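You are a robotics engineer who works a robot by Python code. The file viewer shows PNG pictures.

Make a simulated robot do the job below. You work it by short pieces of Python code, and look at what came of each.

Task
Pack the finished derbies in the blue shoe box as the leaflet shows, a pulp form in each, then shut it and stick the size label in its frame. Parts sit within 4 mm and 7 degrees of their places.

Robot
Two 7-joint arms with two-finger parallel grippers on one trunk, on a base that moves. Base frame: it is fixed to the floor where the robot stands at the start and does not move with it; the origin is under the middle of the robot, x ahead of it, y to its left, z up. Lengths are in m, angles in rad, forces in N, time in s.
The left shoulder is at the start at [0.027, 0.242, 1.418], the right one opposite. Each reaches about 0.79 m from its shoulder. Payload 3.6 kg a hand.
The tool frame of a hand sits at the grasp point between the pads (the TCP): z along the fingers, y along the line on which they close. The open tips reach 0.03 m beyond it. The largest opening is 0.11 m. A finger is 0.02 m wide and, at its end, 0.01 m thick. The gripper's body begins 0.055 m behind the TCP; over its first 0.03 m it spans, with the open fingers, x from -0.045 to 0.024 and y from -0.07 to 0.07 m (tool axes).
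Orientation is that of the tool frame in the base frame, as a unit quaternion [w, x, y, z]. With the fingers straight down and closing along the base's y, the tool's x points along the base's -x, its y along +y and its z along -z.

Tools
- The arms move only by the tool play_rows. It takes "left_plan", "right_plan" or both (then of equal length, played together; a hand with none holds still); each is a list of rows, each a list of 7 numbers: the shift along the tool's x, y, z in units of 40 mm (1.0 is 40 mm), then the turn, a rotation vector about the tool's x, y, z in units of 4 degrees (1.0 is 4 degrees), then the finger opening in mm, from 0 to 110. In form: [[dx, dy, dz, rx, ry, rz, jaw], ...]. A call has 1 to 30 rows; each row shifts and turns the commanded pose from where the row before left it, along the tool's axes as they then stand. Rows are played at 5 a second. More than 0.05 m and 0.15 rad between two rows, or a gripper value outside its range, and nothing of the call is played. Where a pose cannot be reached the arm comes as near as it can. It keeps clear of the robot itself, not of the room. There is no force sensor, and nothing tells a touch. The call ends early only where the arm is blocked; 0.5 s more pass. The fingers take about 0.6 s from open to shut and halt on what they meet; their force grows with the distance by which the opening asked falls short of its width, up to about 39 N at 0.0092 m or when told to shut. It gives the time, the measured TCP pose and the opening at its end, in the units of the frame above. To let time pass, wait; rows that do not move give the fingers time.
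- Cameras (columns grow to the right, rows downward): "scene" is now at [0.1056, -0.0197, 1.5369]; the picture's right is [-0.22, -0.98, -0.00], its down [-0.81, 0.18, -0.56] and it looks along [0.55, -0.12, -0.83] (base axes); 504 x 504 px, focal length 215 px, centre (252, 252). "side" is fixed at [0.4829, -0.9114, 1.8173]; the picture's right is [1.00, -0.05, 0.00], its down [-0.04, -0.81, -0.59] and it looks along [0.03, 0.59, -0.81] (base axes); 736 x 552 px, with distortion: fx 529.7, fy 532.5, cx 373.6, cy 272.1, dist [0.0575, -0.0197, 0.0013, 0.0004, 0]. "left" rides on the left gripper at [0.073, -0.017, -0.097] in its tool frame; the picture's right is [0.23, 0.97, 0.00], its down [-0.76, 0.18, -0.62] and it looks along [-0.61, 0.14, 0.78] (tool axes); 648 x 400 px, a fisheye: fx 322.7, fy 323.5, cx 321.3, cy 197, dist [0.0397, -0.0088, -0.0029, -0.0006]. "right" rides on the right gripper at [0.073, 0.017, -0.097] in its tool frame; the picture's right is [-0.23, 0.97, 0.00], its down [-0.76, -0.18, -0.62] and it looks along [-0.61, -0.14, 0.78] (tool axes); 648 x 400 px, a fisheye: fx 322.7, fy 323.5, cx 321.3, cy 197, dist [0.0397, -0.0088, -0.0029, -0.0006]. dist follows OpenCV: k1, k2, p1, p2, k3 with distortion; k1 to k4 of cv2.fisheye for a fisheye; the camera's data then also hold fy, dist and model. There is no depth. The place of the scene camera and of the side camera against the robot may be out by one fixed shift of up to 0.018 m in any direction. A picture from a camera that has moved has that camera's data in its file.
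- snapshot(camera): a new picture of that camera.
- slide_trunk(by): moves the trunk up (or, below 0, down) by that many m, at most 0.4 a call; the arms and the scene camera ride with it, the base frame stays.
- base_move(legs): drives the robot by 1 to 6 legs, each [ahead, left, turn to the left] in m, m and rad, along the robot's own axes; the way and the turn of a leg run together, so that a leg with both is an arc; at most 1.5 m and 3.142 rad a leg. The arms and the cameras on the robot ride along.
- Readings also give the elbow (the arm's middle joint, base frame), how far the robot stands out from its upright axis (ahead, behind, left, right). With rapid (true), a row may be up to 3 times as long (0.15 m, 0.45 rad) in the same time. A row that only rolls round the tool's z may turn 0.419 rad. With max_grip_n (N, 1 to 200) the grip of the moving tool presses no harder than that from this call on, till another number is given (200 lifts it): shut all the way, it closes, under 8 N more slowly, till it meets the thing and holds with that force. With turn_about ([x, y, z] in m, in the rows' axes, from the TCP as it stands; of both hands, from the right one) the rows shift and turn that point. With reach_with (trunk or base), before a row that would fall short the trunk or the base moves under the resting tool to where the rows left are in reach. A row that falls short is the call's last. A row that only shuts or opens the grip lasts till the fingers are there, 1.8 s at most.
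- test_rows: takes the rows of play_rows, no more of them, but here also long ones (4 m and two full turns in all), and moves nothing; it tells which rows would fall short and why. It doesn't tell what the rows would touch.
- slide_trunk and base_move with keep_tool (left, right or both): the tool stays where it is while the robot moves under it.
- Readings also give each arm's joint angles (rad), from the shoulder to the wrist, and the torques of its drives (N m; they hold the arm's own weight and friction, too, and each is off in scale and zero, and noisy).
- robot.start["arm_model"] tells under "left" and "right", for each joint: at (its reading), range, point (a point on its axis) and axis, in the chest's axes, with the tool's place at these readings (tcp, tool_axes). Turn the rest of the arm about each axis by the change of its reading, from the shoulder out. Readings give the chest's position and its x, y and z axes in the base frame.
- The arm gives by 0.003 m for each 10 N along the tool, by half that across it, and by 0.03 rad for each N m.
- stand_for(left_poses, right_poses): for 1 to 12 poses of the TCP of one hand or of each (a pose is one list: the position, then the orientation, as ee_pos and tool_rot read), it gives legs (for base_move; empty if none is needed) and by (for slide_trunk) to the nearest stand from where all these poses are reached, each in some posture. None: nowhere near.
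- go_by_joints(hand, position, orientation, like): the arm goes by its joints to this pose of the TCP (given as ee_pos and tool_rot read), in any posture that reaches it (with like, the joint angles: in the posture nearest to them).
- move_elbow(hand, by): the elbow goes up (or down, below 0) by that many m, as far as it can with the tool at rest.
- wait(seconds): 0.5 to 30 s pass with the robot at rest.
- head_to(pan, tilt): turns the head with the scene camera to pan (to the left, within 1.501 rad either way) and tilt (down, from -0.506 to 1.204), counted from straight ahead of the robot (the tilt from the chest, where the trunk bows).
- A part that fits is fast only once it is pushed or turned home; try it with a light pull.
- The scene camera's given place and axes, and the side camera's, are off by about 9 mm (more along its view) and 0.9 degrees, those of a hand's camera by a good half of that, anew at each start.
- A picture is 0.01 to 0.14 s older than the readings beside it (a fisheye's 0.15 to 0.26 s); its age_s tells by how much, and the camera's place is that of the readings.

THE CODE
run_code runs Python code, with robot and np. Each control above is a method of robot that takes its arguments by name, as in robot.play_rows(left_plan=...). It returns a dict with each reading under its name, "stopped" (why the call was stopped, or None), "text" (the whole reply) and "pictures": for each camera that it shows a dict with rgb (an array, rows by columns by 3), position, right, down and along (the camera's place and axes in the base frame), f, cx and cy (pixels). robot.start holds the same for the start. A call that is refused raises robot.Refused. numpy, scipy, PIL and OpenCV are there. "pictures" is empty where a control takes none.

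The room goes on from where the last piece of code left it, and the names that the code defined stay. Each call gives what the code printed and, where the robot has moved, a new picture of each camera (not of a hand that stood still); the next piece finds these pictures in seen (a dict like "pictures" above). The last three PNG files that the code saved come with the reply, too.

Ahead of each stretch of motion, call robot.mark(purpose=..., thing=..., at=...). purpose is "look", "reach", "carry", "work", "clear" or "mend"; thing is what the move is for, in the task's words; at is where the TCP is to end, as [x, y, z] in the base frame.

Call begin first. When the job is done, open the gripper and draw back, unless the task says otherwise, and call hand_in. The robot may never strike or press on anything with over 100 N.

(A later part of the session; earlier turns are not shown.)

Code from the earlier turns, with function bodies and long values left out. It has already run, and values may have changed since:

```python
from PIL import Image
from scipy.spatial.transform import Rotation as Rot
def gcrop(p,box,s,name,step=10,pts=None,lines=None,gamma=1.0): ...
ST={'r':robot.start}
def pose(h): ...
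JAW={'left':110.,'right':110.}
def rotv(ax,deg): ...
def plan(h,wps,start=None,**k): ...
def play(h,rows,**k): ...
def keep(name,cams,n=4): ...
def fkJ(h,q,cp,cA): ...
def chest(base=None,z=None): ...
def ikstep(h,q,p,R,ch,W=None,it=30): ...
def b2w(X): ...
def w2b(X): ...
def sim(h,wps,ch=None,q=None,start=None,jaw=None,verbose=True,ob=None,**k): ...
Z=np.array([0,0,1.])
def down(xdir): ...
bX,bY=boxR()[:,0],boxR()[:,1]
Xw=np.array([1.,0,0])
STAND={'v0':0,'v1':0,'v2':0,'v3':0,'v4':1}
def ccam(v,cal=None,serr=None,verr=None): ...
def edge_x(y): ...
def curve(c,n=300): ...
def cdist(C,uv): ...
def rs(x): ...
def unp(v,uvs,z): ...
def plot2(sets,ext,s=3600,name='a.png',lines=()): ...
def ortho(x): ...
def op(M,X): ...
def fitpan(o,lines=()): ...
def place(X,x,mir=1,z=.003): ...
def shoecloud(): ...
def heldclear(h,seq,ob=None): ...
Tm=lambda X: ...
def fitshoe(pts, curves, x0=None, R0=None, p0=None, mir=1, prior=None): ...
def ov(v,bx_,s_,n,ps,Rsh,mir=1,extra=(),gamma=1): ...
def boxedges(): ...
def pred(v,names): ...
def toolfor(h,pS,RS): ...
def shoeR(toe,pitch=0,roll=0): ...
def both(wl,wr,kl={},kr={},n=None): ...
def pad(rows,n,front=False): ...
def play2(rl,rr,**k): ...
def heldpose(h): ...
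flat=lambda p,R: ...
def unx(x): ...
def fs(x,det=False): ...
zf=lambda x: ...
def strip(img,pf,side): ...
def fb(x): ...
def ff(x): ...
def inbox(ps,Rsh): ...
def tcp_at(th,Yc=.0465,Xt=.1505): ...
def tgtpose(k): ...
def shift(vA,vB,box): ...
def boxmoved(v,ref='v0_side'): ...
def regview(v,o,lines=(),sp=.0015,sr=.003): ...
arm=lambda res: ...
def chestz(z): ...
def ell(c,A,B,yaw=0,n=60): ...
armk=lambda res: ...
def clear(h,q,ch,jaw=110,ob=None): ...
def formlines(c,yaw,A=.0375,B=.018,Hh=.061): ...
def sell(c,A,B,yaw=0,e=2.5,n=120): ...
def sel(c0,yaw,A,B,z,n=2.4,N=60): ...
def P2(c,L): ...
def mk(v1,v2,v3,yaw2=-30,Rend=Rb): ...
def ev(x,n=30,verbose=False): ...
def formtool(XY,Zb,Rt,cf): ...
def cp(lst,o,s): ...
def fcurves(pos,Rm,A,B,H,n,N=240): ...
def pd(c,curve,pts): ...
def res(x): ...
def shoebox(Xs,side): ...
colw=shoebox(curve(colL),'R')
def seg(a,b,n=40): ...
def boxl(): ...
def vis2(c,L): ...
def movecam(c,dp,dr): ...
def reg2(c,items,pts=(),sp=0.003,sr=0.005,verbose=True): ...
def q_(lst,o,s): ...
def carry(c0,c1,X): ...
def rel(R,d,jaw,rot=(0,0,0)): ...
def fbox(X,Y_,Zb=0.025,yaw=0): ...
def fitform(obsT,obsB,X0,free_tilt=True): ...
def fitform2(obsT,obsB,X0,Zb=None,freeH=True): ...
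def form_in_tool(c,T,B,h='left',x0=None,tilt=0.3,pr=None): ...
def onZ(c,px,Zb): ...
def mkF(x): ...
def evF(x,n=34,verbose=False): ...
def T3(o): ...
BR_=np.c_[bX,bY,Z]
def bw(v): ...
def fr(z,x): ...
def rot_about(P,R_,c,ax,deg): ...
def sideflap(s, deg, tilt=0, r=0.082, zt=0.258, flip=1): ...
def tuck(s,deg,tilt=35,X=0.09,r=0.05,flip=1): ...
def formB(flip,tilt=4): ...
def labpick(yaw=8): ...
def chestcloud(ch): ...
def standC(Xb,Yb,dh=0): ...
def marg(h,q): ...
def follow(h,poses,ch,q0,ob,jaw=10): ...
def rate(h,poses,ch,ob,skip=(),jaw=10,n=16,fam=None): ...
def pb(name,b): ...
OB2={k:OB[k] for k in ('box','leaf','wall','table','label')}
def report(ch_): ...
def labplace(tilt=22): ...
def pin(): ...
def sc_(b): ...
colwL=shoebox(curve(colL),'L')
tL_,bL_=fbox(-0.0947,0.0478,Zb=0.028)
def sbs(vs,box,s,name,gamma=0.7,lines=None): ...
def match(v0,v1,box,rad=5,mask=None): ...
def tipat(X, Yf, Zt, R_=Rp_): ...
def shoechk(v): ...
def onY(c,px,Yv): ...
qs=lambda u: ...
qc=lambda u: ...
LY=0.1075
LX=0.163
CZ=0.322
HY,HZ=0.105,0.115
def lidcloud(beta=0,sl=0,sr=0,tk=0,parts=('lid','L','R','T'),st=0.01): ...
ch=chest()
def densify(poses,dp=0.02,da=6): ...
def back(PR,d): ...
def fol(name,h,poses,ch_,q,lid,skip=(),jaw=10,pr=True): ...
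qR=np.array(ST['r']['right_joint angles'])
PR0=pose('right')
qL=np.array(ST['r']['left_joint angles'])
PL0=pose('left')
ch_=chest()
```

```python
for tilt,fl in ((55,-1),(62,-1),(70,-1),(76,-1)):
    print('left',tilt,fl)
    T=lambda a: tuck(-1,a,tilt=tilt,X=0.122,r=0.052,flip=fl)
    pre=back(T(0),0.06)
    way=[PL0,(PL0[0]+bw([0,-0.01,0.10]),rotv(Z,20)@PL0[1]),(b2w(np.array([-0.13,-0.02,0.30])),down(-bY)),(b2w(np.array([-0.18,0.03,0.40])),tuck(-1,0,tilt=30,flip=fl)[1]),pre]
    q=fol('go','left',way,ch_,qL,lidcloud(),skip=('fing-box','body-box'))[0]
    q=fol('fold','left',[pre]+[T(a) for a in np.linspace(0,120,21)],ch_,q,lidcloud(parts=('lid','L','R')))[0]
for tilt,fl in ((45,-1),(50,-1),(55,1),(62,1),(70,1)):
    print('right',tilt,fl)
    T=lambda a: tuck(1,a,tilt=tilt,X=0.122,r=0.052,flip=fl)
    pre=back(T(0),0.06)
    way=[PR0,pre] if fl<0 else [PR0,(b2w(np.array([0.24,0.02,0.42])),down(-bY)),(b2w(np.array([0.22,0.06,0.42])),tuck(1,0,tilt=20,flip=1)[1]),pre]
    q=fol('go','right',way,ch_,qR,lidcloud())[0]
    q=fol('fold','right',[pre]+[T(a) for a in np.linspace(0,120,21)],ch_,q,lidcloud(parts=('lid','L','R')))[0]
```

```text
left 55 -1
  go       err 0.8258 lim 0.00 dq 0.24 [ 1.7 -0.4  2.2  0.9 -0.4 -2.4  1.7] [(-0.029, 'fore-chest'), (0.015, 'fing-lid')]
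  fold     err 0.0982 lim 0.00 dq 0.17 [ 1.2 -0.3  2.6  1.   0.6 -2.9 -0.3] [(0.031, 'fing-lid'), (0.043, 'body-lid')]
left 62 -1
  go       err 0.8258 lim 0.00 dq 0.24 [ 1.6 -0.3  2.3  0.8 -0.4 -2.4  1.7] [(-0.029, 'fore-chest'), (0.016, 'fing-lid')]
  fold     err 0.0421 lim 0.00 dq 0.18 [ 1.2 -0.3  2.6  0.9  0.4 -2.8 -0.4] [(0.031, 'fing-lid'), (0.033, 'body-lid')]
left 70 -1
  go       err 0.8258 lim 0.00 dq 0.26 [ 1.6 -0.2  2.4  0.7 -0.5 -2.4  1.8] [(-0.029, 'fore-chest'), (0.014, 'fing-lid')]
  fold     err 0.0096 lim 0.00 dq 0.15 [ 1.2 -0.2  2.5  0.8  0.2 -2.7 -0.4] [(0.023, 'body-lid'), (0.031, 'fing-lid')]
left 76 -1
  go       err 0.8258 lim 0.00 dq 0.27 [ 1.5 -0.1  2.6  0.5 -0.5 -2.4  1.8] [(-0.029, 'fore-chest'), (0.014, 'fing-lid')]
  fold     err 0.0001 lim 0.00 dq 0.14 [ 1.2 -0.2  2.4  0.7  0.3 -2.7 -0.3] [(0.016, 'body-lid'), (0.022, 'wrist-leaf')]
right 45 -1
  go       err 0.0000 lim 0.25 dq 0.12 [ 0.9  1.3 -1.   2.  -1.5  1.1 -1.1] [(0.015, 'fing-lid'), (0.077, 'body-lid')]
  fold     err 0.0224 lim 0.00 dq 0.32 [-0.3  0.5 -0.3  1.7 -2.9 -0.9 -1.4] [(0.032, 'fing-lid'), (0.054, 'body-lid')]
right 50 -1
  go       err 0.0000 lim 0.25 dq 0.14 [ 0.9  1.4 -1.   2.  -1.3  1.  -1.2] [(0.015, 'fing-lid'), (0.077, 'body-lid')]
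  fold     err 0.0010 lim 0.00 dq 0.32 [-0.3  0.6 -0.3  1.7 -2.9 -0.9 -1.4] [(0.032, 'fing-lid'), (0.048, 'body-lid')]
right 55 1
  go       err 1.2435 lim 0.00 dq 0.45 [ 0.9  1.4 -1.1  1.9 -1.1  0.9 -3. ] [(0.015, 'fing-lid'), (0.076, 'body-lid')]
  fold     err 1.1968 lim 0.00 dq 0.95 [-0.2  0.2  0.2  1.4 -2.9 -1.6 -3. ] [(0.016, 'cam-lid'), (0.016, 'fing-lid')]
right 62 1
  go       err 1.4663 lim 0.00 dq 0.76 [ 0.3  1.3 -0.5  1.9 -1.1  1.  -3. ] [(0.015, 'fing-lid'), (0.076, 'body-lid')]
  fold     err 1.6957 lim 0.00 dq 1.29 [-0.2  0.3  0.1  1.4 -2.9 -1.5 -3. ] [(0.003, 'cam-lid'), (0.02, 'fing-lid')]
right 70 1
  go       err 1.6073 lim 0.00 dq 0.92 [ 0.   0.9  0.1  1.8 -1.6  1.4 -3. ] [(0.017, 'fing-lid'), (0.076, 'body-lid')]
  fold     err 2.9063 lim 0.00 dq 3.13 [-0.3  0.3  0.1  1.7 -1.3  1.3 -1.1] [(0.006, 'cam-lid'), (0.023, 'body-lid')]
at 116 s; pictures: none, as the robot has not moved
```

```python
for tilt,fl in ((50,1),(55,1),(60,1),(66,1)):
    print('right',tilt,fl)
    T=lambda a: tuck(1,a,tilt=tilt,X=0.122,r=0.054,flip=fl)
    pre=back(T(0),0.06)
    way=[PR0,(b2w(np.array([0.225,0.06,0.44])),rotv(bY,10)@down(bY)),(b2w(np.array([0.21,0.09,0.445])),rotv(bY,35)@down(bX+0.3*bY)),pre]
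    q=fol('go','right',way,ch_,qR,lidcloud())[0]
    for a1 in (110,120):
        q2=fol('fold%d'%a1,'right',[pre]+[T(a) for a in np.linspace(0,a1,21)],ch_,q,lidcloud(parts=('lid','L','R')))[0]
```

```text
right 50 1
  go       err 0.0000 lim 0.25 dq 0.11 [ 0.5  1.3 -0.5  2.  -1.5  1.2  1.9] [(0.016, 'fing-lid'), (0.077, 'body-lid')]
  fold110  err 0.0001 lim 0.00 dq 0.20 [-0.4  0.6 -0.3  1.8 -2.9 -0.6  1.7] [(0.038, 'fing-lid'), (0.05, 'cam-lid')]
  fold120  err 0.0001 lim 0.00 dq 0.22 [-0.3  0.5 -0.3  1.7 -2.9 -0.9  1.7] [(0.033, 'fing-lid'), (0.041, 'cam-lid')]
right 55 1
  go       err 0.0000 lim 0.25 dq 0.11 [ 0.4  1.3 -0.5  1.9 -1.4  1.1  1.8] [(0.016, 'fing-lid'), (0.077, 'body-lid')]
  fold110  err 0.0001 lim 0.00 dq 0.19 [-0.3  0.7 -0.3  1.8 -2.9 -0.7  1.8] [(0.038, 'cam-lid'), (0.038, 'fing-lid')]
  fold120  err 0.0001 lim 0.00 dq 0.22 [-0.3  0.6 -0.4  1.7 -2.9 -0.9  1.8] [(0.03, 'cam-lid'), (0.033, 'fing-lid')]
right 60 1
  go       err 0.0000 lim 0.25 dq 0.12 [ 0.3  1.3 -0.4  1.9 -1.2  1.   1.7] [(0.017, 'fing-lid'), (0.077, 'body-lid')]
  fold110  err 0.0001 lim 0.27 dq 0.16 [-0.2  0.9 -0.6  1.8 -2.5 -0.7  1.6] [(0.027, 'cam-lid'), (0.038, 'fing-lid')]
  fold120  err 0.0001 lim 0.27 dq 0.13 [-0.1  0.8 -0.6  1.7 -2.6 -0.9  1.6] [(0.019, 'cam-lid'), (0.032, 'fing-lid')]
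right 66 1
  go       err 0.0000 lim 0.25 dq 0.13 [ 0.2  1.3 -0.4  1.9 -1.   1.   1.5] [(0.017, 'fing-lid'), (0.077, 'body-lid')]
  fold110  err 0.0000 lim 0.35 dq 0.19 [-0.3  0.4  0.   1.8 -1.2  1.  -0.9] [(0.015, 'cam-lid'), (0.037, 'fing-lid')]
  fold120  err 0.0001 lim 0.35 dq 0.20 [-0.3  0.3  0.1  1.7 -1.1  1.1 -1.2] [(0.009, 'cam-lid'), (0.029, 'body-lid')]
at 116 s; pictures: none, as the robot has not moved
```

```python
def elbowmove(h,q,ch,dz):
    q=np.array(q,float); o=fkJ(h,q,*ch); P0,R0=o[2],o[3]; z0=o[0][3][2]
    for i in range(200):
        o=fkJ(h,q,*ch); z=o[0][3][2]
        if (z-z0-dz)*np.sign(dz)>=0: break
        n=np.linalg.svd(o[4])[2][-1]; z2=fkJ(h,q+0.01*n,*ch)[0][3][2]
        if abs(z2-z)<1e-5: break
        q2,_=ikstep(h,q+0.03*n*np.sign((z2-z)*dz),P0,R0,ch)
        if marg(h,q2)<0.1: break
        q=q2
    return q
print(fkJ('right',qR,*ch_)[0][3], ST['r']['right_elbow'])
for dz in (0,-0.1,-0.18):
  for tilt in (62,68):
    print('right',dz,tilt)
    T=lambda a: tuck(1,a,tilt=tilt,X=0.122,r=0.054,flip=1)
    pre=back(T(0),0.06)
    way=[PR0,(b2w(np.array([0.225,0.06,0.44])),rotv(bY,10)@down(bY)),(b2w(np.array([0.21,0.09,0.445])),rotv(bY,35)@down(bX+0.3*bY)),pre]
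    q=fol('go','right',way,ch_,qR,lidcloud(),pr=False)[0]
    if dz: q=elbowmove('right',q,ch_,dz); print('  ',np.round(q,1),np.round(w2b(fkJ('right',q,*ch_)[0][3]),2))
    q2=fol('fold','right',[pre]+[T(a) for a in np.linspace(0,118,21)],ch_,q,lidcloud(parts=('lid','L','R')))[0]
S=lambda a,zt=0.238: sideflap(-1,a,tilt=0,r=0.085,zt=zt,flip=1)
for dz in (0,0.08):
    print('left',dz)
    way=[PL0,(PL0[0]+bw([0,-0.005,0.10]),PL0[1]),(b2w(np.array([-0.2,0.03,0.32])),S(0)[1]),S(0,0.315)]
    q=fol('go','left',way,ch_,qL,lidcloud(),skip=('fing-box','body-box','fing-table'))[0]
    if dz: q=elbowmove('left',q,ch_,dz)
    q=fol('fold','left',[S(0,0.315)]+[S(a) for a in np.linspace(0,115,21)],ch_,q,lidcloud(parts=('lid','T')))[0]
```

```text
[ 0.5181 -0.8745  1.4357] [0.5174, -0.8781, 1.4369]
right 0 62
  fold     err 0.0001 lim 0.29 dq 0.26 [-0.3  0.3  0.1  1.7 -1.1  1.1 -1.1] [(0.017, 'cam-lid'), (0.034, 'fing-lid')]
right 0 68
  fold     err 0.0000 lim 0.38 dq 0.19 [-0.3  0.4  0.   1.7 -1.1  1.1 -1.1] [(0.008, 'cam-lid'), (0.03, 'body-lid')]
right -0.1 62
   [ 0.1  0.9  0.   1.9 -1.7  1.5  1.7] [ 0.5  -0.14  0.43]
  fold     err 0.0001 lim 0.30 dq 0.24 [-0.3  0.2  0.1  1.7 -1.2  1.1 -1.1] [(0.017, 'cam-lid'), (0.034, 'fing-lid')]
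right -0.1 68
   [ 0.   0.9  0.1  1.8 -1.6  1.4  1.6] [ 0.5  -0.15  0.43]
  fold     err 0.0000 lim 0.38 dq 0.19 [-0.3  0.3  0.1  1.7 -1.3  1.2 -1.1] [(0.008, 'cam-lid'), (0.03, 'body-lid')]
right -0.18 62
   [ 0.2  0.5  0.3  1.9 -2.4  2.2  1.4] [ 0.39 -0.14  0.36]
  fold     err 0.0000 lim 0.30 dq 0.18 [-0.3 -0.   0.4  1.7 -1.6  1.4 -1.1] [(0.017, 'cam-lid'), (0.034, 'fing-lid')]
right -0.18 68
   [ 0.2  0.4  0.4  1.8 -2.3  2.2  1.4] [ 0.38 -0.15  0.35]
  fold     err 0.0000 lim 0.38 dq 0.16 [-0.2  0.   0.4  1.7 -1.7  1.5 -1. ] [(0.008, 'cam-lid'), (0.03, 'body-lid')]
left 0
  go       err 0.0000 lim 0.38 dq 0.11 [ 1.   0.2 -0.7  1.1  1.6 -2.4 -0.4] [(0.02, 'fing-lid'), (0.027, 'body-lid')]
  fold     err 0.0001 lim 0.39 dq 0.14 [ 0.7  0.1 -0.8  1.5  1.5 -2.5  1.9] [(0.02, 'fing-leaf'), (0.027, 'body-lid')]
left 0.08
  go       err 0.0000 lim 0.38 dq 0.11 [ 1.   0.2 -0.7  1.1  1.6 -2.4 -0.4] [(0.02, 'fing-lid'), (0.027, 'body-lid')]
  fold     err 0.0001 lim 0.69 dq 0.14 [ 1.3  0.3 -1.7  1.5  1.8 -1.6  1.8] [(0.02, 'fing-leaf'), (0.027, 'body-lid')]
at 116 s; pictures: none, as the robot has not moved
```

```python
TILT=65
T=lambda a: tuck(1,a,tilt=TILT,X=0.122,r=0.054,flip=1)
pre=back(T(0),0.062)
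PL0=pose('left'); PR0=pose('right')
wl=[(PL0[0]+bw([0,-0.006,0.012]),PL0[1],0),(PL0[0]+bw([0,-0.008,0.10]),PL0[1],0),(b2w(np.array([-0.2,0.02,0.33])),S(0)[1],18),(S(0,0.325)[0]+bw([0,-0.02,0.005]),S(0)[1],18),(*S(0,0.305),18)]
wr=[(b2w(np.array([0.23,0.06,0.445])),rotv(bY,10)@down(bY),45),(b2w(np.array([0.225,0.09,0.45])),rotv(bY,35)@down(bX+0.3*bY),20),(*pre,18)]
JAW['right']=78
rr=plan('right',wr,blend=0.03,w=0.135); n=len(rr); print(n,len(plan('left',wl,blend=0.03)))
sim('left',wl,blend=0.03,jaw=18); sim('right',wr,blend=0.03,w=0.135,jaw=40)
```

```text
28 12
12 rows err 0.0001 lim 0.31 dq 0.19 q [ 0.97  0.14 -0.66  1.12  1.53 -2.39 -0.46] elbow [ 0.298 -0.109  1.313] [('fing-shoeL', 0.011, 0), ('fing-lid', 0.016, 11), ('fing-shoeR', 0.027, 0), ('body-lid', 0.028, 7), ('body-box', 0.04, 0)]
28 rows err 0.0001 lim 0.26 dq 0.16 q [ 0.31  1.35 -0.55  1.88 -0.98  0.97  1.5 ] elbow [ 0.445 -0.935  1.401] [('fing-lid', 0.013, 27), ('body-lid', 0.075, 0), ('cam-lid', 0.106, 1), ('flange-lid', 0.115, 0), ('wrist-lid', 0.162, 0)]
at 116 s; pictures: none, as the robot has not moved
```

```python
rl=plan('left',wl,blend=0.03,n=14)
robot.mark(purpose='reach',thing='side flap of the shoe box',at=[float(v) for v in S(0)[0]])
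r=play2(rl,rr[:14])
```

```text
t 119.2 stopped: None base [0.1464, -0.4752, 0.442] chest [0.1517, -0.4745, 1.4732]
left [0.5805, -0.1154, 1.1872] [0.001, 0.666, 0.746, 0.001] open 0.018 elbow [0.2972, -0.0949, 1.3199] q [1.005, 0.183, -0.75, 1.122, 1.587, -2.321, -0.471] tq [18.41, 0.2, 4.31, 4.46, -0.1, 0.07, -0.04]
right [0.5921, -0.5972, 1.2991] [-0.115, 0.992, -0.037, -0.036] open 0.0412 elbow [0.4926, -0.9041, 1.4253] q [1.005, 1.269, -0.88, 2.164, -2.117, 1.911, 0.745] tq [8.07, 5.26, 6.25, 1.29, 0.07, -0.19, 0.03]
at 119 s; pictures: scene, right, left, side
```

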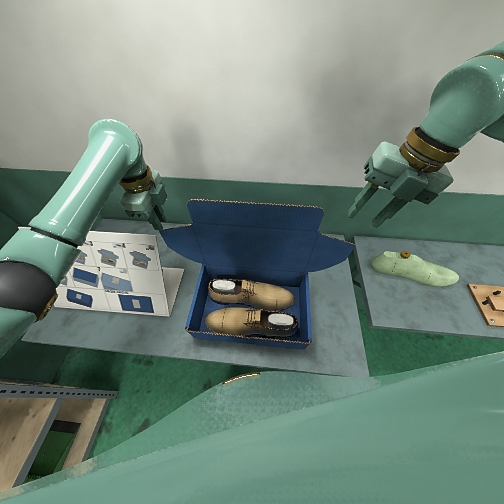

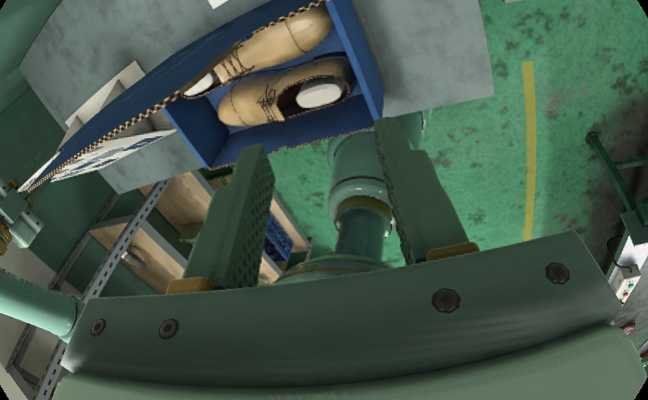

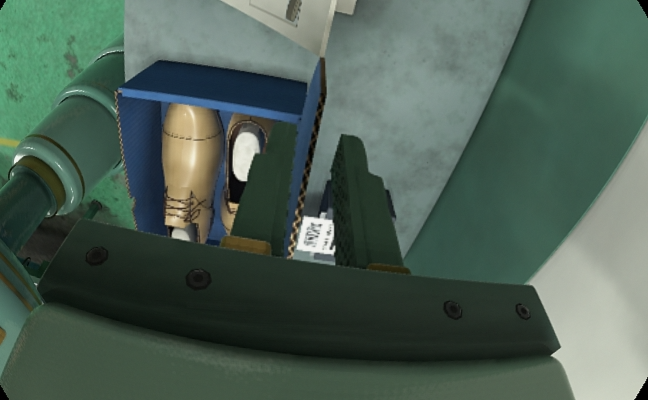

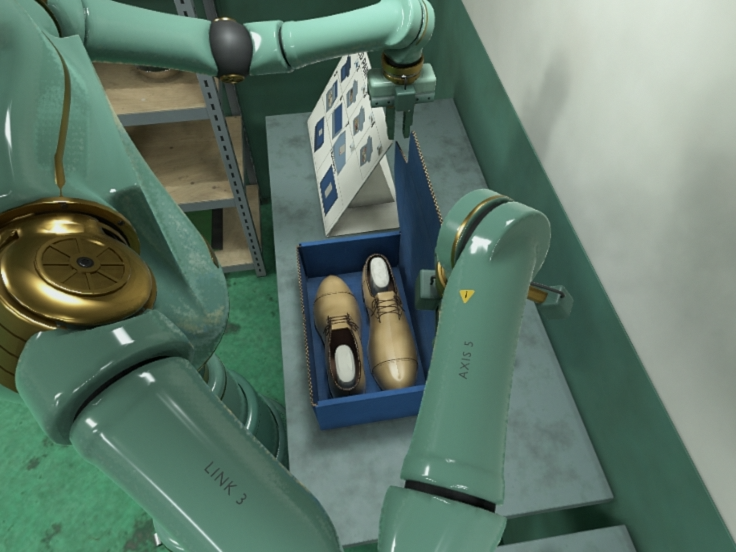

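```python
STAND['v38']=3; keep('v38',['left','right','side','scene'])
s38=ccam('v38_side'); c38=ccam('v38_left')
tR_,_=fbox(0.0947,-0.0477,Zb=0.028)
gcrop(s38,(300,240,430,410),7,'a.png',gamma=0.8,lines=vis2(s38,[colw,colwL,tL_,tR_]))
for nm,bx in (('L heel',(360,252,392,258)),('L tongue',(370,292,402,322)),('L toe',(378,360,412,388)),('R toe',(314,278,350,305)),('R tongue',(322,312,356,334)),('R heel',(330,384,364,394)),('box',(300,390,400,425))):
    print(nm,match('v31_side','v38_side',bx,rad=3))
edge=[seg((-0.268,LY,0.274),(-0.166,LY,0.312)),seg((-0.268,LY,0.274),(-0.268,LY,0.2))]
gcrop(c38,(250,20,400,280),4,'b.png',gamma=0.6,lines=vis2(c38,edge))
gcrop(s38,(375,95,430,185),10,'c.png',gamma=0.7,lines=vis2(s38,edge))
print(w2b(pose('left')[0]))
```

```text
L heel (array([-0.2, -0.4]), 0.991)
L tongue (array([0.7, 2. ]), 0.941)
L toe (array([ 0.2, -0.1]), 0.998)
R toe (array([0., 0.]), 1.0)
R tongue (array([-0. , -0.1]), 0.99)
R heel (array([0., 0.]), 0.855)
box (array([-0. , -0.1]), 0.986)
[-0.25    0.1081  0.3359]
at 119 s; pictures: a.png, b.png, c.png
```

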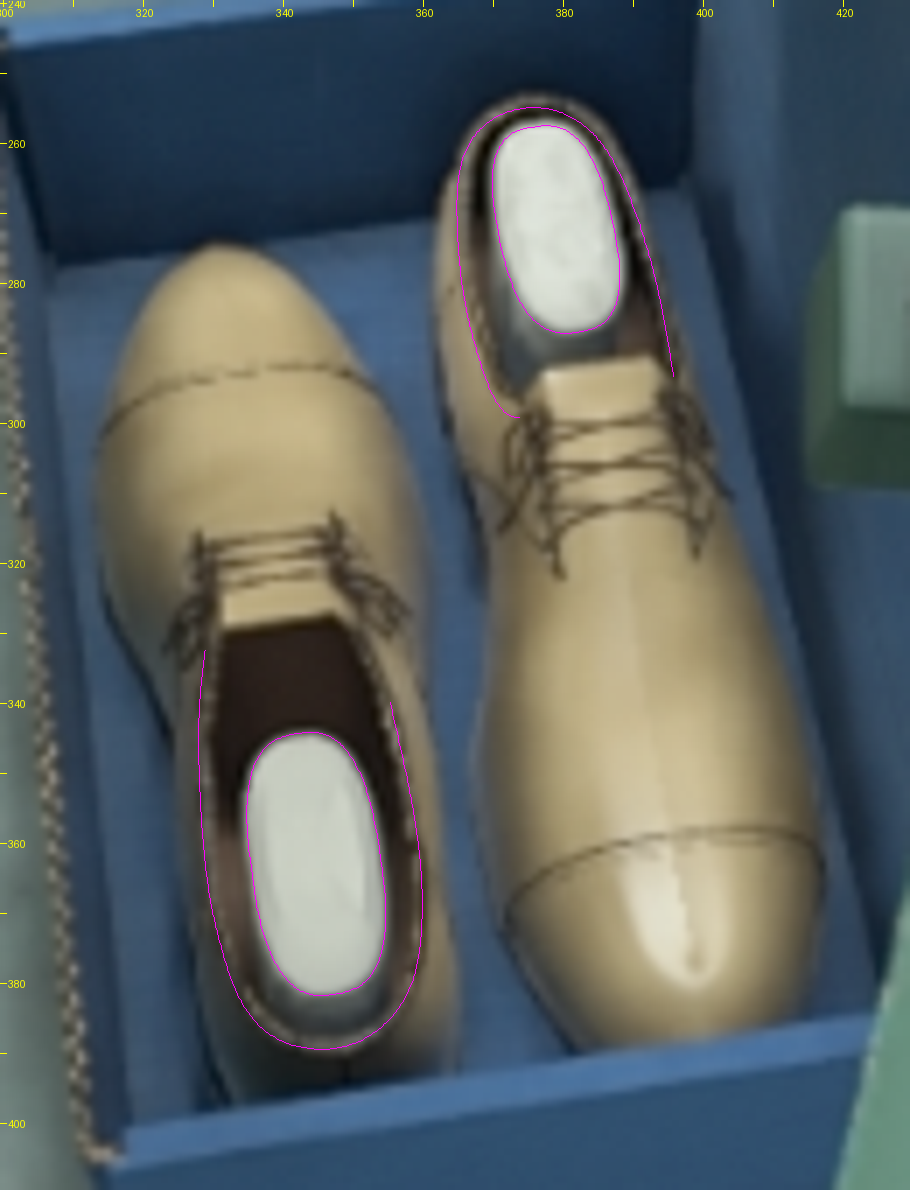

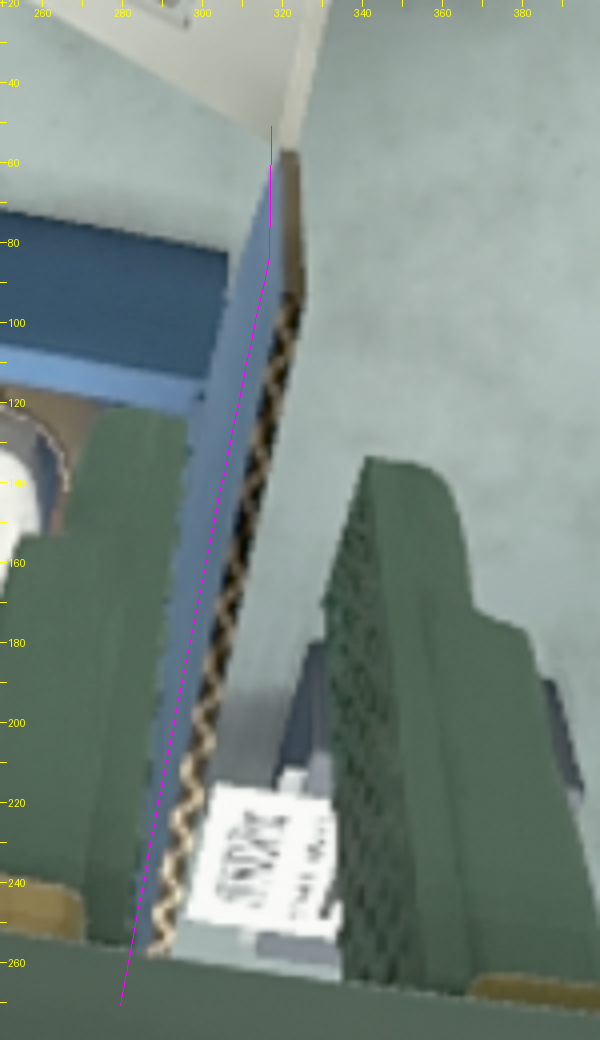

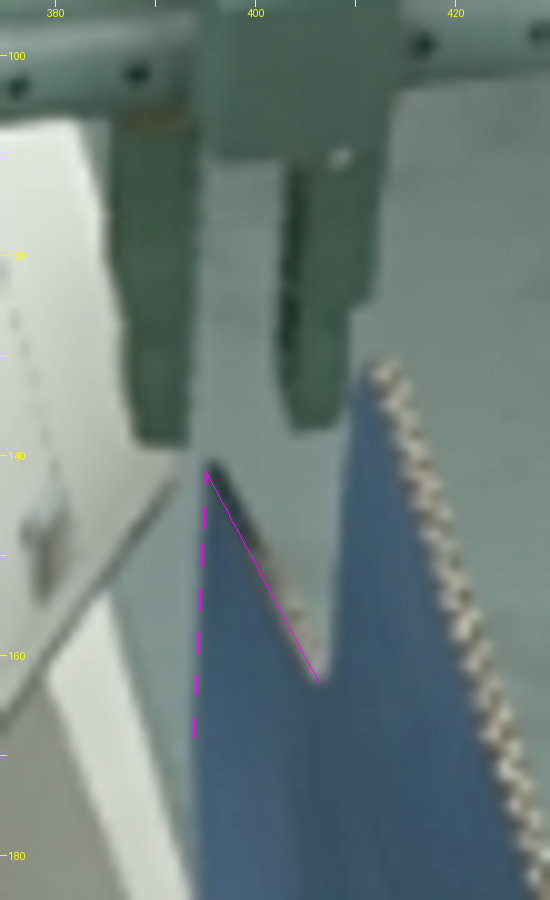

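```python
LY=0.109
def arcrows(h,start,poses,jaws):
    P0,R0=start; rows=[]
    for (P1,R1),j in zip(poses,jaws):
        rows.append(list(R0.T@(P1-P0)/0.04)+list(np.degrees(Rot.from_matrix(R0.T@R1).as_rotvec())/4)+[float(j)]); P0,R0=P1,R1
    return rows
def ease(a0,a1,n,k=2):
    w=np.ones(n); 
    for i in range(k): w[i]=w[-1-i]=(i+1)/(k+1)
    return a0+(a1-a0)*np.cumsum(w)/w.sum()
angs=ease(0,95,14)
poses=[S(0,0.288),S(0,0.258),S(0,0.241)]+[S(a,0.24) for a in angs]
jaws=[18,17,12]+[12]*14
rl=arcrows('left',pose('left'),poses,jaws)+[[0,0,0,0,0,0,44]]
print(np.round(np.abs(np.array(rl)).max(0),2))
r2=[list(v) for v in rr[14:]]; r2+=[[0]*6+[r2[-1][6]]]*(len(rl)-len(r2))
robot.mark(purpose='work',thing='side flap of the shoe box',at=[float(v) for v in poses[-1][0]])
r=play2(rl,r2)
```

```text
[ 0.05  0.29  0.75  0.04  0.    1.98 44.  ]
t 123.7 stopped: None base [0.1464, -0.4752, 0.442] chest [0.1516, -0.4742, 1.4731]
left [0.5076, -0.2176, 1.1202] [0.0, -0.096, 0.995, 0.001] open 0.0444 elbow [0.2392, -0.1247, 1.2383] q [0.682, 0.175, -0.803, 1.543, 1.536, -2.426, 1.511] tq [13.52, -2.25, 4.18, 4.34, 0.27, 0.33, -0.05]
right [0.6308, -0.5686, 1.2672] [-0.356, 0.631, -0.562, -0.399] open 0.0186 elbow [0.4438, -0.9374, 1.3988] q [0.284, 1.351, -0.515, 1.885, -0.998, 0.97, 1.52] tq [6.83, 10.78, 6.92, 2.39, 0.72, -0.11, 0.02]
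at 124 s; pictures: scene, right, left, side
```

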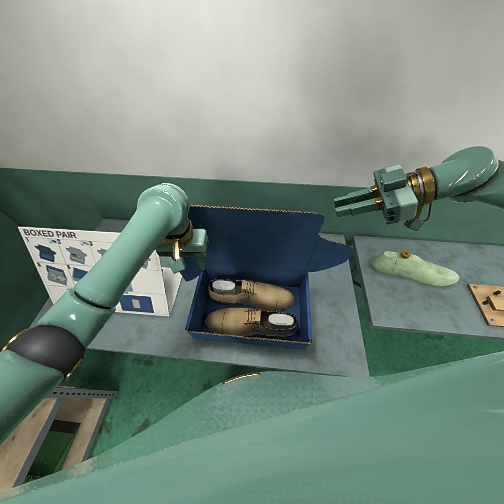

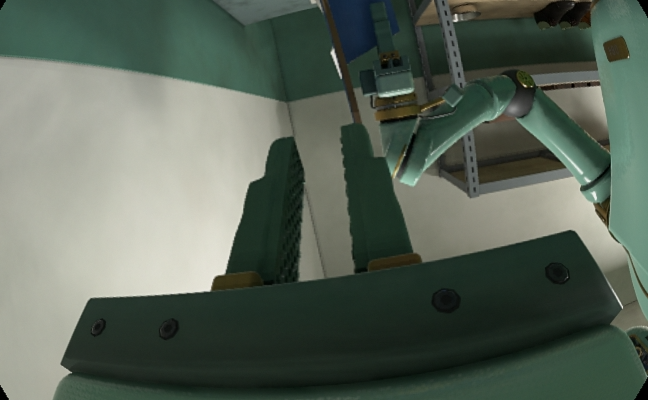

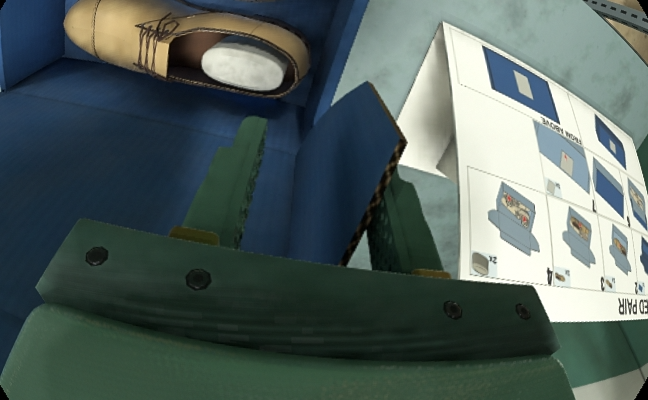

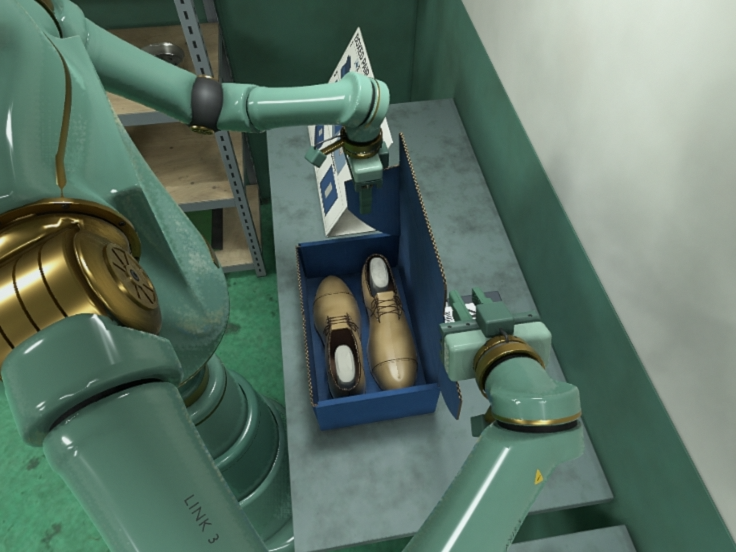

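```python
STAND['v39']=3; keep('v39',['left','right','side','scene'])
def lidlines(beta=0,sl=0,sr=0,tk=0,n=12):
    def ln(a,b): return np.array(a,float)+(np.array(b,float)-np.array(a,float))*np.linspace(0,1,n)[:,None]
    y=0.105; L={}
    def sf(s,a,r_,z): return [s*(LX+r_*np.cos(np.radians(a))),y-r_*np.sin(np.radians(a)),z]
    def tf(x,r_): return [x,y-r_*np.sin(np.radians(tk)),CZ+r_*np.cos(np.radians(tk))]
    for s,a,k in ((-1,sl,'L'),(1,sr,'R')):
        L[k+'top']=ln(sf(s,a,0.002,0.312),sf(s,a,0.105,0.274)); L[k+'tip']=ln(sf(s,a,0.105,0.274),sf(s,a,0.105,0.201))
        L[k+'cr']=ln(sf(s,a,0,0.118),sf(s,a,0,0.322))
        L[k+'low']=np.array([sf(s,a,r_,0.119+0.082*(r_/0.105)**2) for r_ in np.linspace(0,0.105,n)])
    L['Tcr']=ln(tf(-0.158,0),tf(0.158,0)); L['Ttop']=ln(tf(-0.135,0.08),tf(0.135,0.08))
    L['TL']=ln(tf(-0.158,0),tf(-0.158,0.058)); L['TR']=ln(tf(0.158,0),tf(0.158,0.058))
    c0=np.array([0,HY,HZ]); M=rotv(Xw,beta)
    return {k:b2w(np.zeros(3))+(c0+(v-c0)@M.T)@BR_.T for k,v in L.items()}
LL=lidlines(3,80)
gcrop(ccam('v39_side'),(335,120,480,430),3.6,'a.png',gamma=0.7,lines=vis2(ccam('v39_side'),LL.values()))
gcrop(ccam('v39_left'),(270,60,450,280),5,'b.png',gamma=0.55,lines=vis2(ccam('v39_left'),LL.values()))
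gcrop(ccam('v39_right'),(300,0,420,150),6,'c.png',gamma=0.6,lines=vis2(ccam('v39_right'),LL.values()))
```

```text
at 124 s; pictures: a.png, b.png, c.png
```

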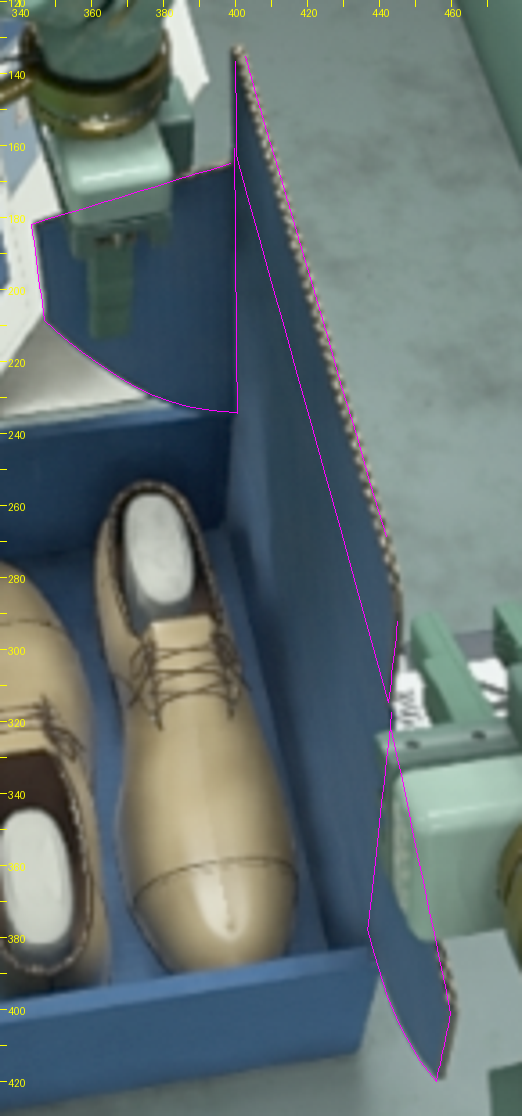

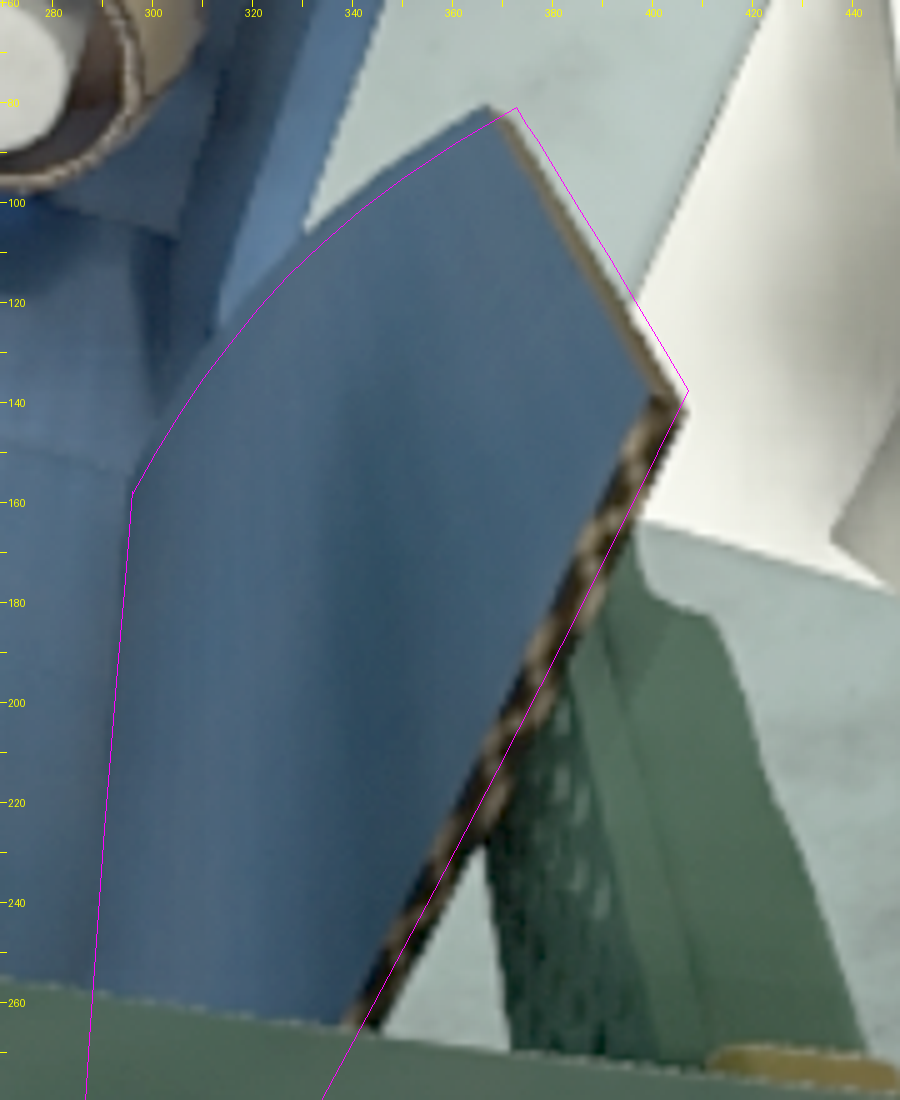

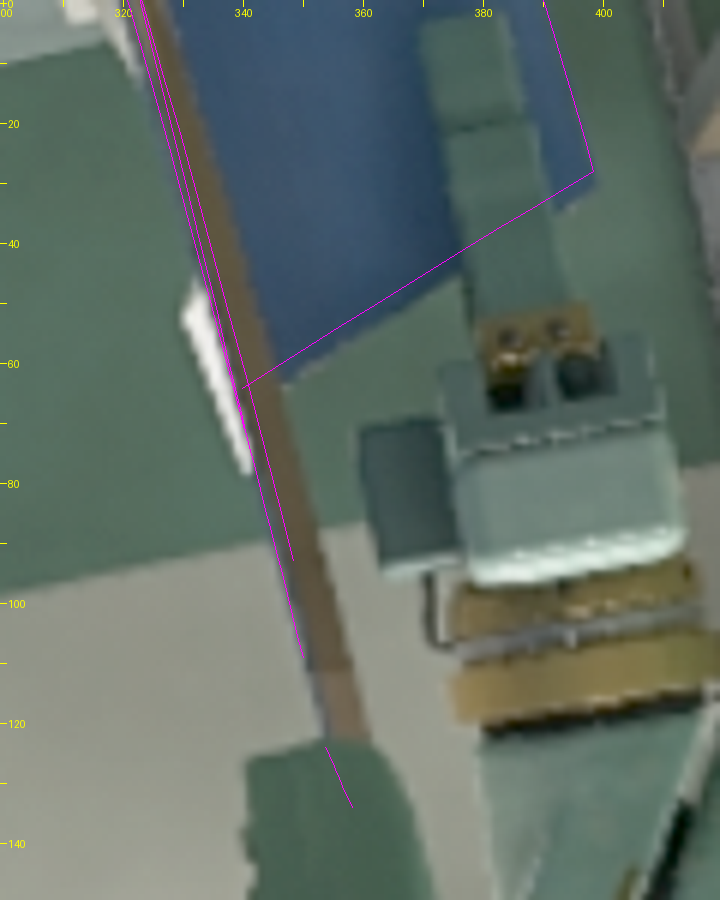

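```python
r=play('left',[[0,0,0,0,0,0,100]])
STAND['v40']=3; keep('v40',['left','side','scene'])
```

```text
t 124.7 stopped: None base [0.1464, -0.4752, 0.442] chest [0.1516, -0.4744, 1.4731]
left [0.5081, -0.2187, 1.1192] [0.0, -0.099, 0.995, -0.001] open 0.1005 elbow [0.2393, -0.127, 1.2439] q [0.681, 0.176, -0.799, 1.545, 1.536, -2.421, 1.513] tq [14.13, -1.31, 4.1, 4.53, 0.18, 0.11, -0.02]
at 125 s; pictures: scene, left, side
```

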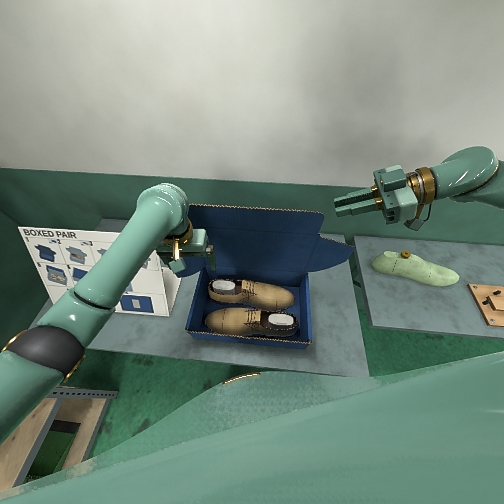

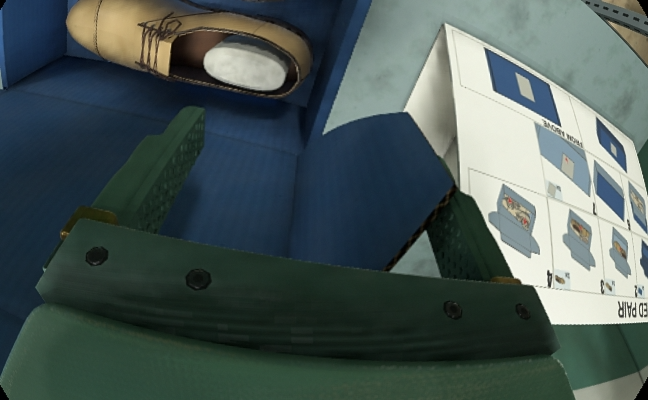

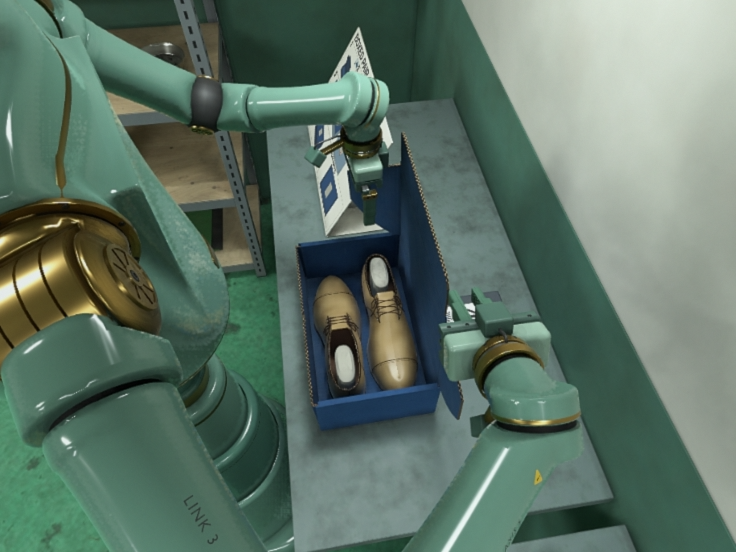

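```python
a=robot.snapshot(camera='left'); 
keep('v40',['left','side','scene'])
LL=lidlines(2.3,60)
gcrop(ccam('v40_left'),(280,90,540,300),4.5,'a.png',gamma=0.45,lines=vis2(ccam('v40_left'),LL.values()))
gcrop(ccam('v40_side'),(335,120,430,250),7,'b.png',gamma=0.7,lines=vis2(ccam('v40_side'),LL.values()))
gcrop(ccam('v40_left'),(400,150,520,290),8,'c.png',gamma=0.4)
```

```text
at 125 s; pictures: a.png, b.png, c.png
```

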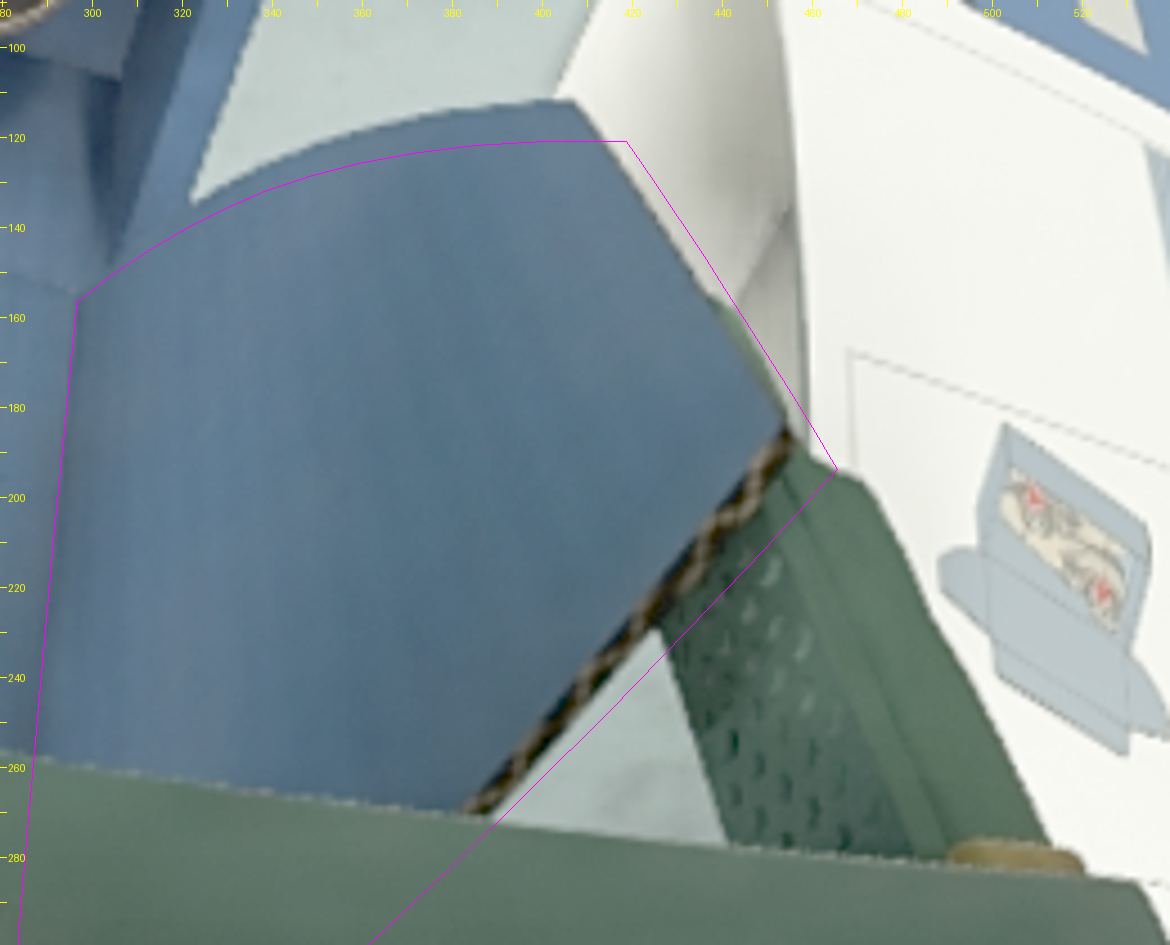

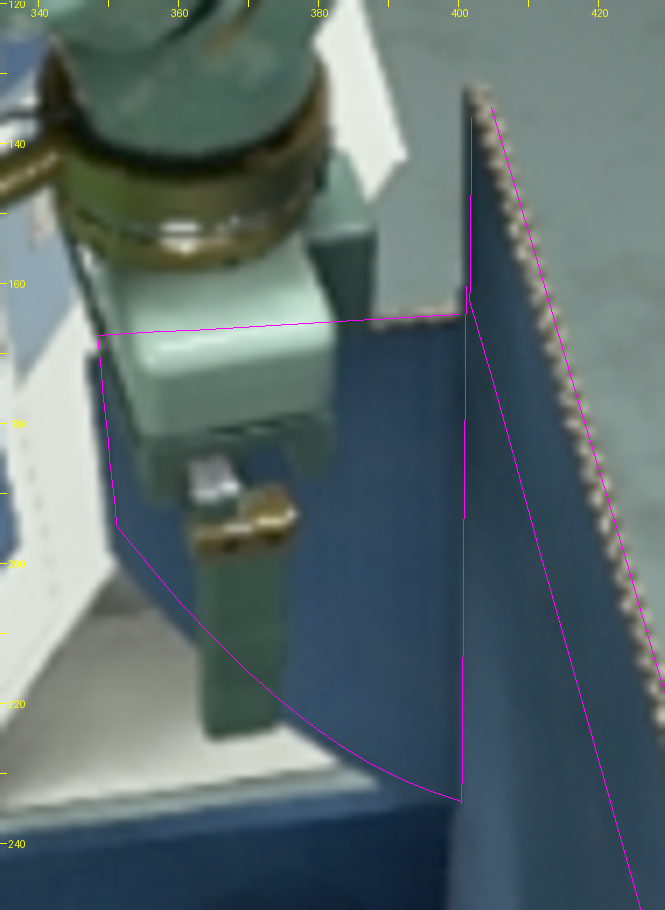

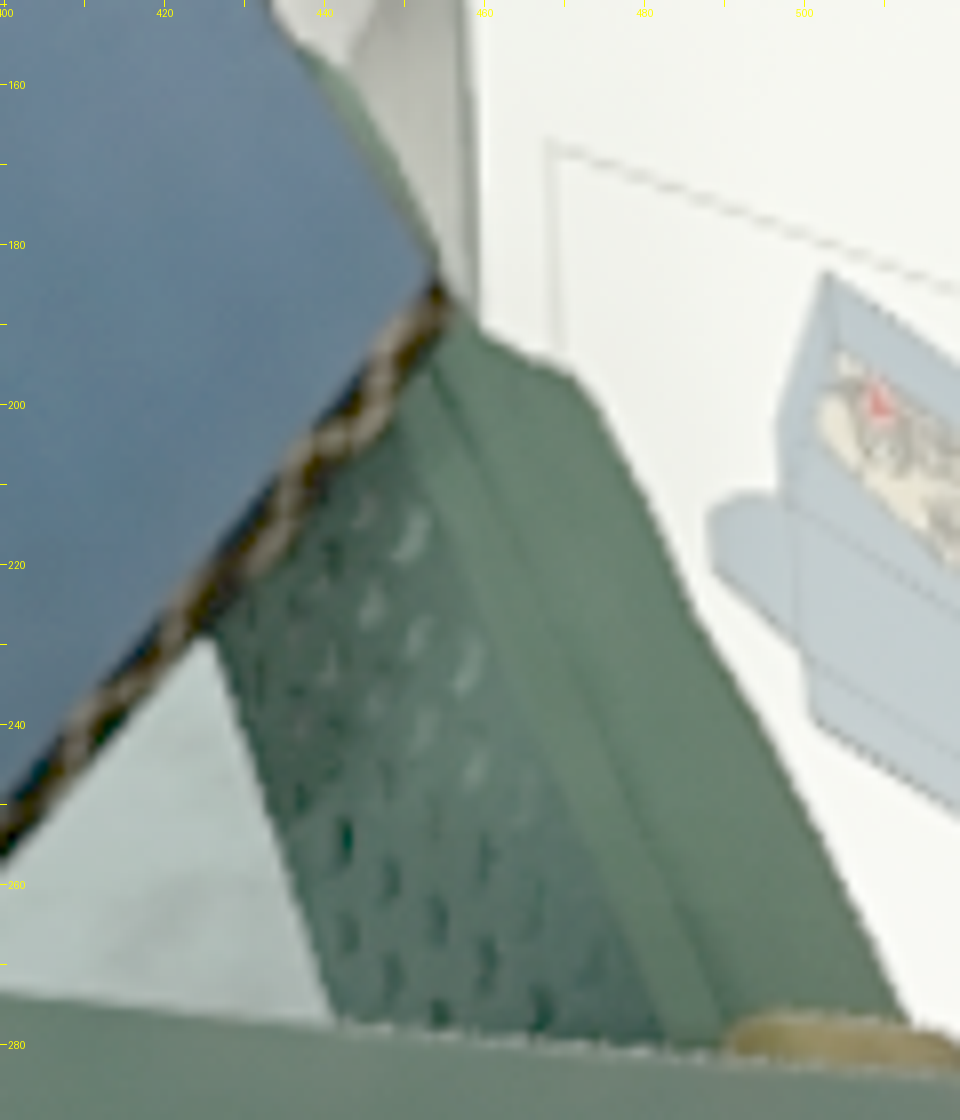

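```python
S2=lambda a,r_=0.09: sideflap(-1,a,tilt=0,r=r_,zt=0.24,flip=1)
poses=[S2(95),S2(97),S2(102),S2(109),S2(116),S2(121),S2(123),S2(123),S2(120),S2(113),S2(106),S2(99),S2(95,0.087)]
jaws=[70,45,25,12,12,12,12,12,12,25,45,70,100]
rl=arcrows('left',pose('left'),poses,jaws)
q,E,M,D,w=fol('over','left',poses,chest(),np.array(ST['r']['left_joint angles']),lidcloud(beta=1.5,parts=('lid','T')),jaw=12)
robot.mark(purpose='work',thing='side flap of the shoe box',at=[float(v) for v in S2(123)[0]])
r=play('left',rl[:8])
STAND['v41']=3; keep('v41',['left','side','scene'])
```

```text
over     err 0.0001 lim 0.43 dq 0.10 [ 0.7  0.2 -0.8  1.5  1.5 -2.4  1.5] [(0.018, 'body-lid'), (0.031, 'flange-lid')]
t 126.8 stopped: None base [0.1464, -0.4752, 0.442] chest [0.1511, -0.4742, 1.4731]
left [0.5204, -0.2577, 1.1229] [-0.003, -0.338, 0.941, 0.0] open 0.0618 elbow [0.2615, -0.1575, 1.2448] q [0.705, 0.073, -0.834, 1.478, 1.51, -2.436, 2.061] tq [14.83, -3.73, 3.87, 4.36, 0.2, 0.38, -0.06]
at 128 s; pictures: scene, left, side
```

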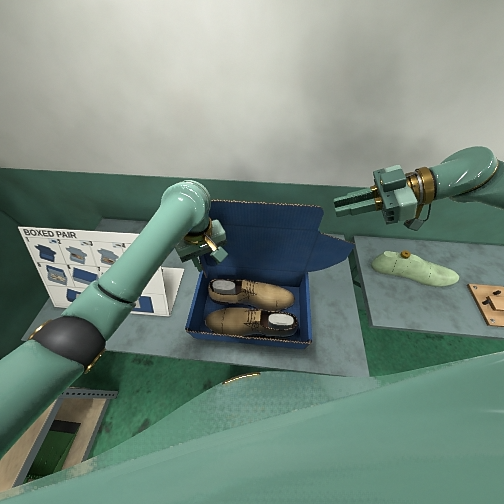

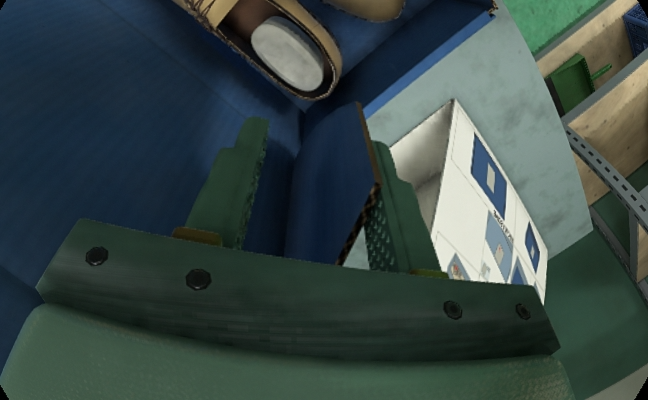

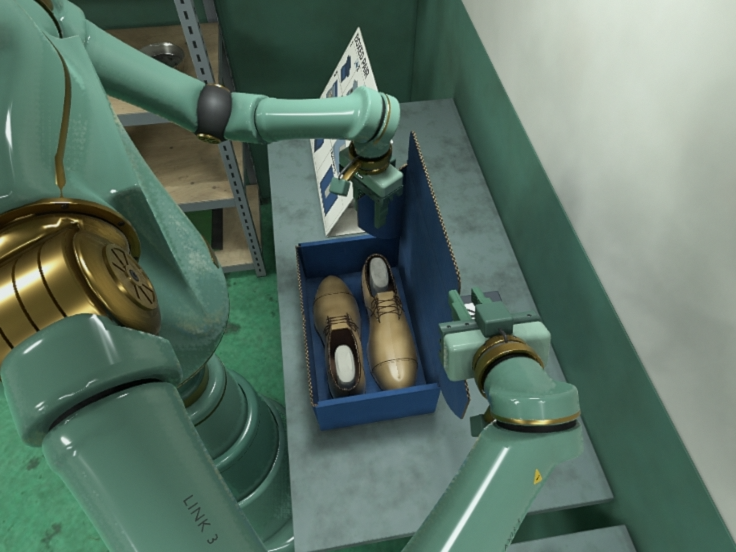

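```python
a=robot.snapshot(camera='left'); print(a['text'][:600])
Image.fromarray(a['pictures']['left']['rgb']).resize((1296,800)).save('a.png')
```

```text
taken
at 129 s; pictures: a.png
```

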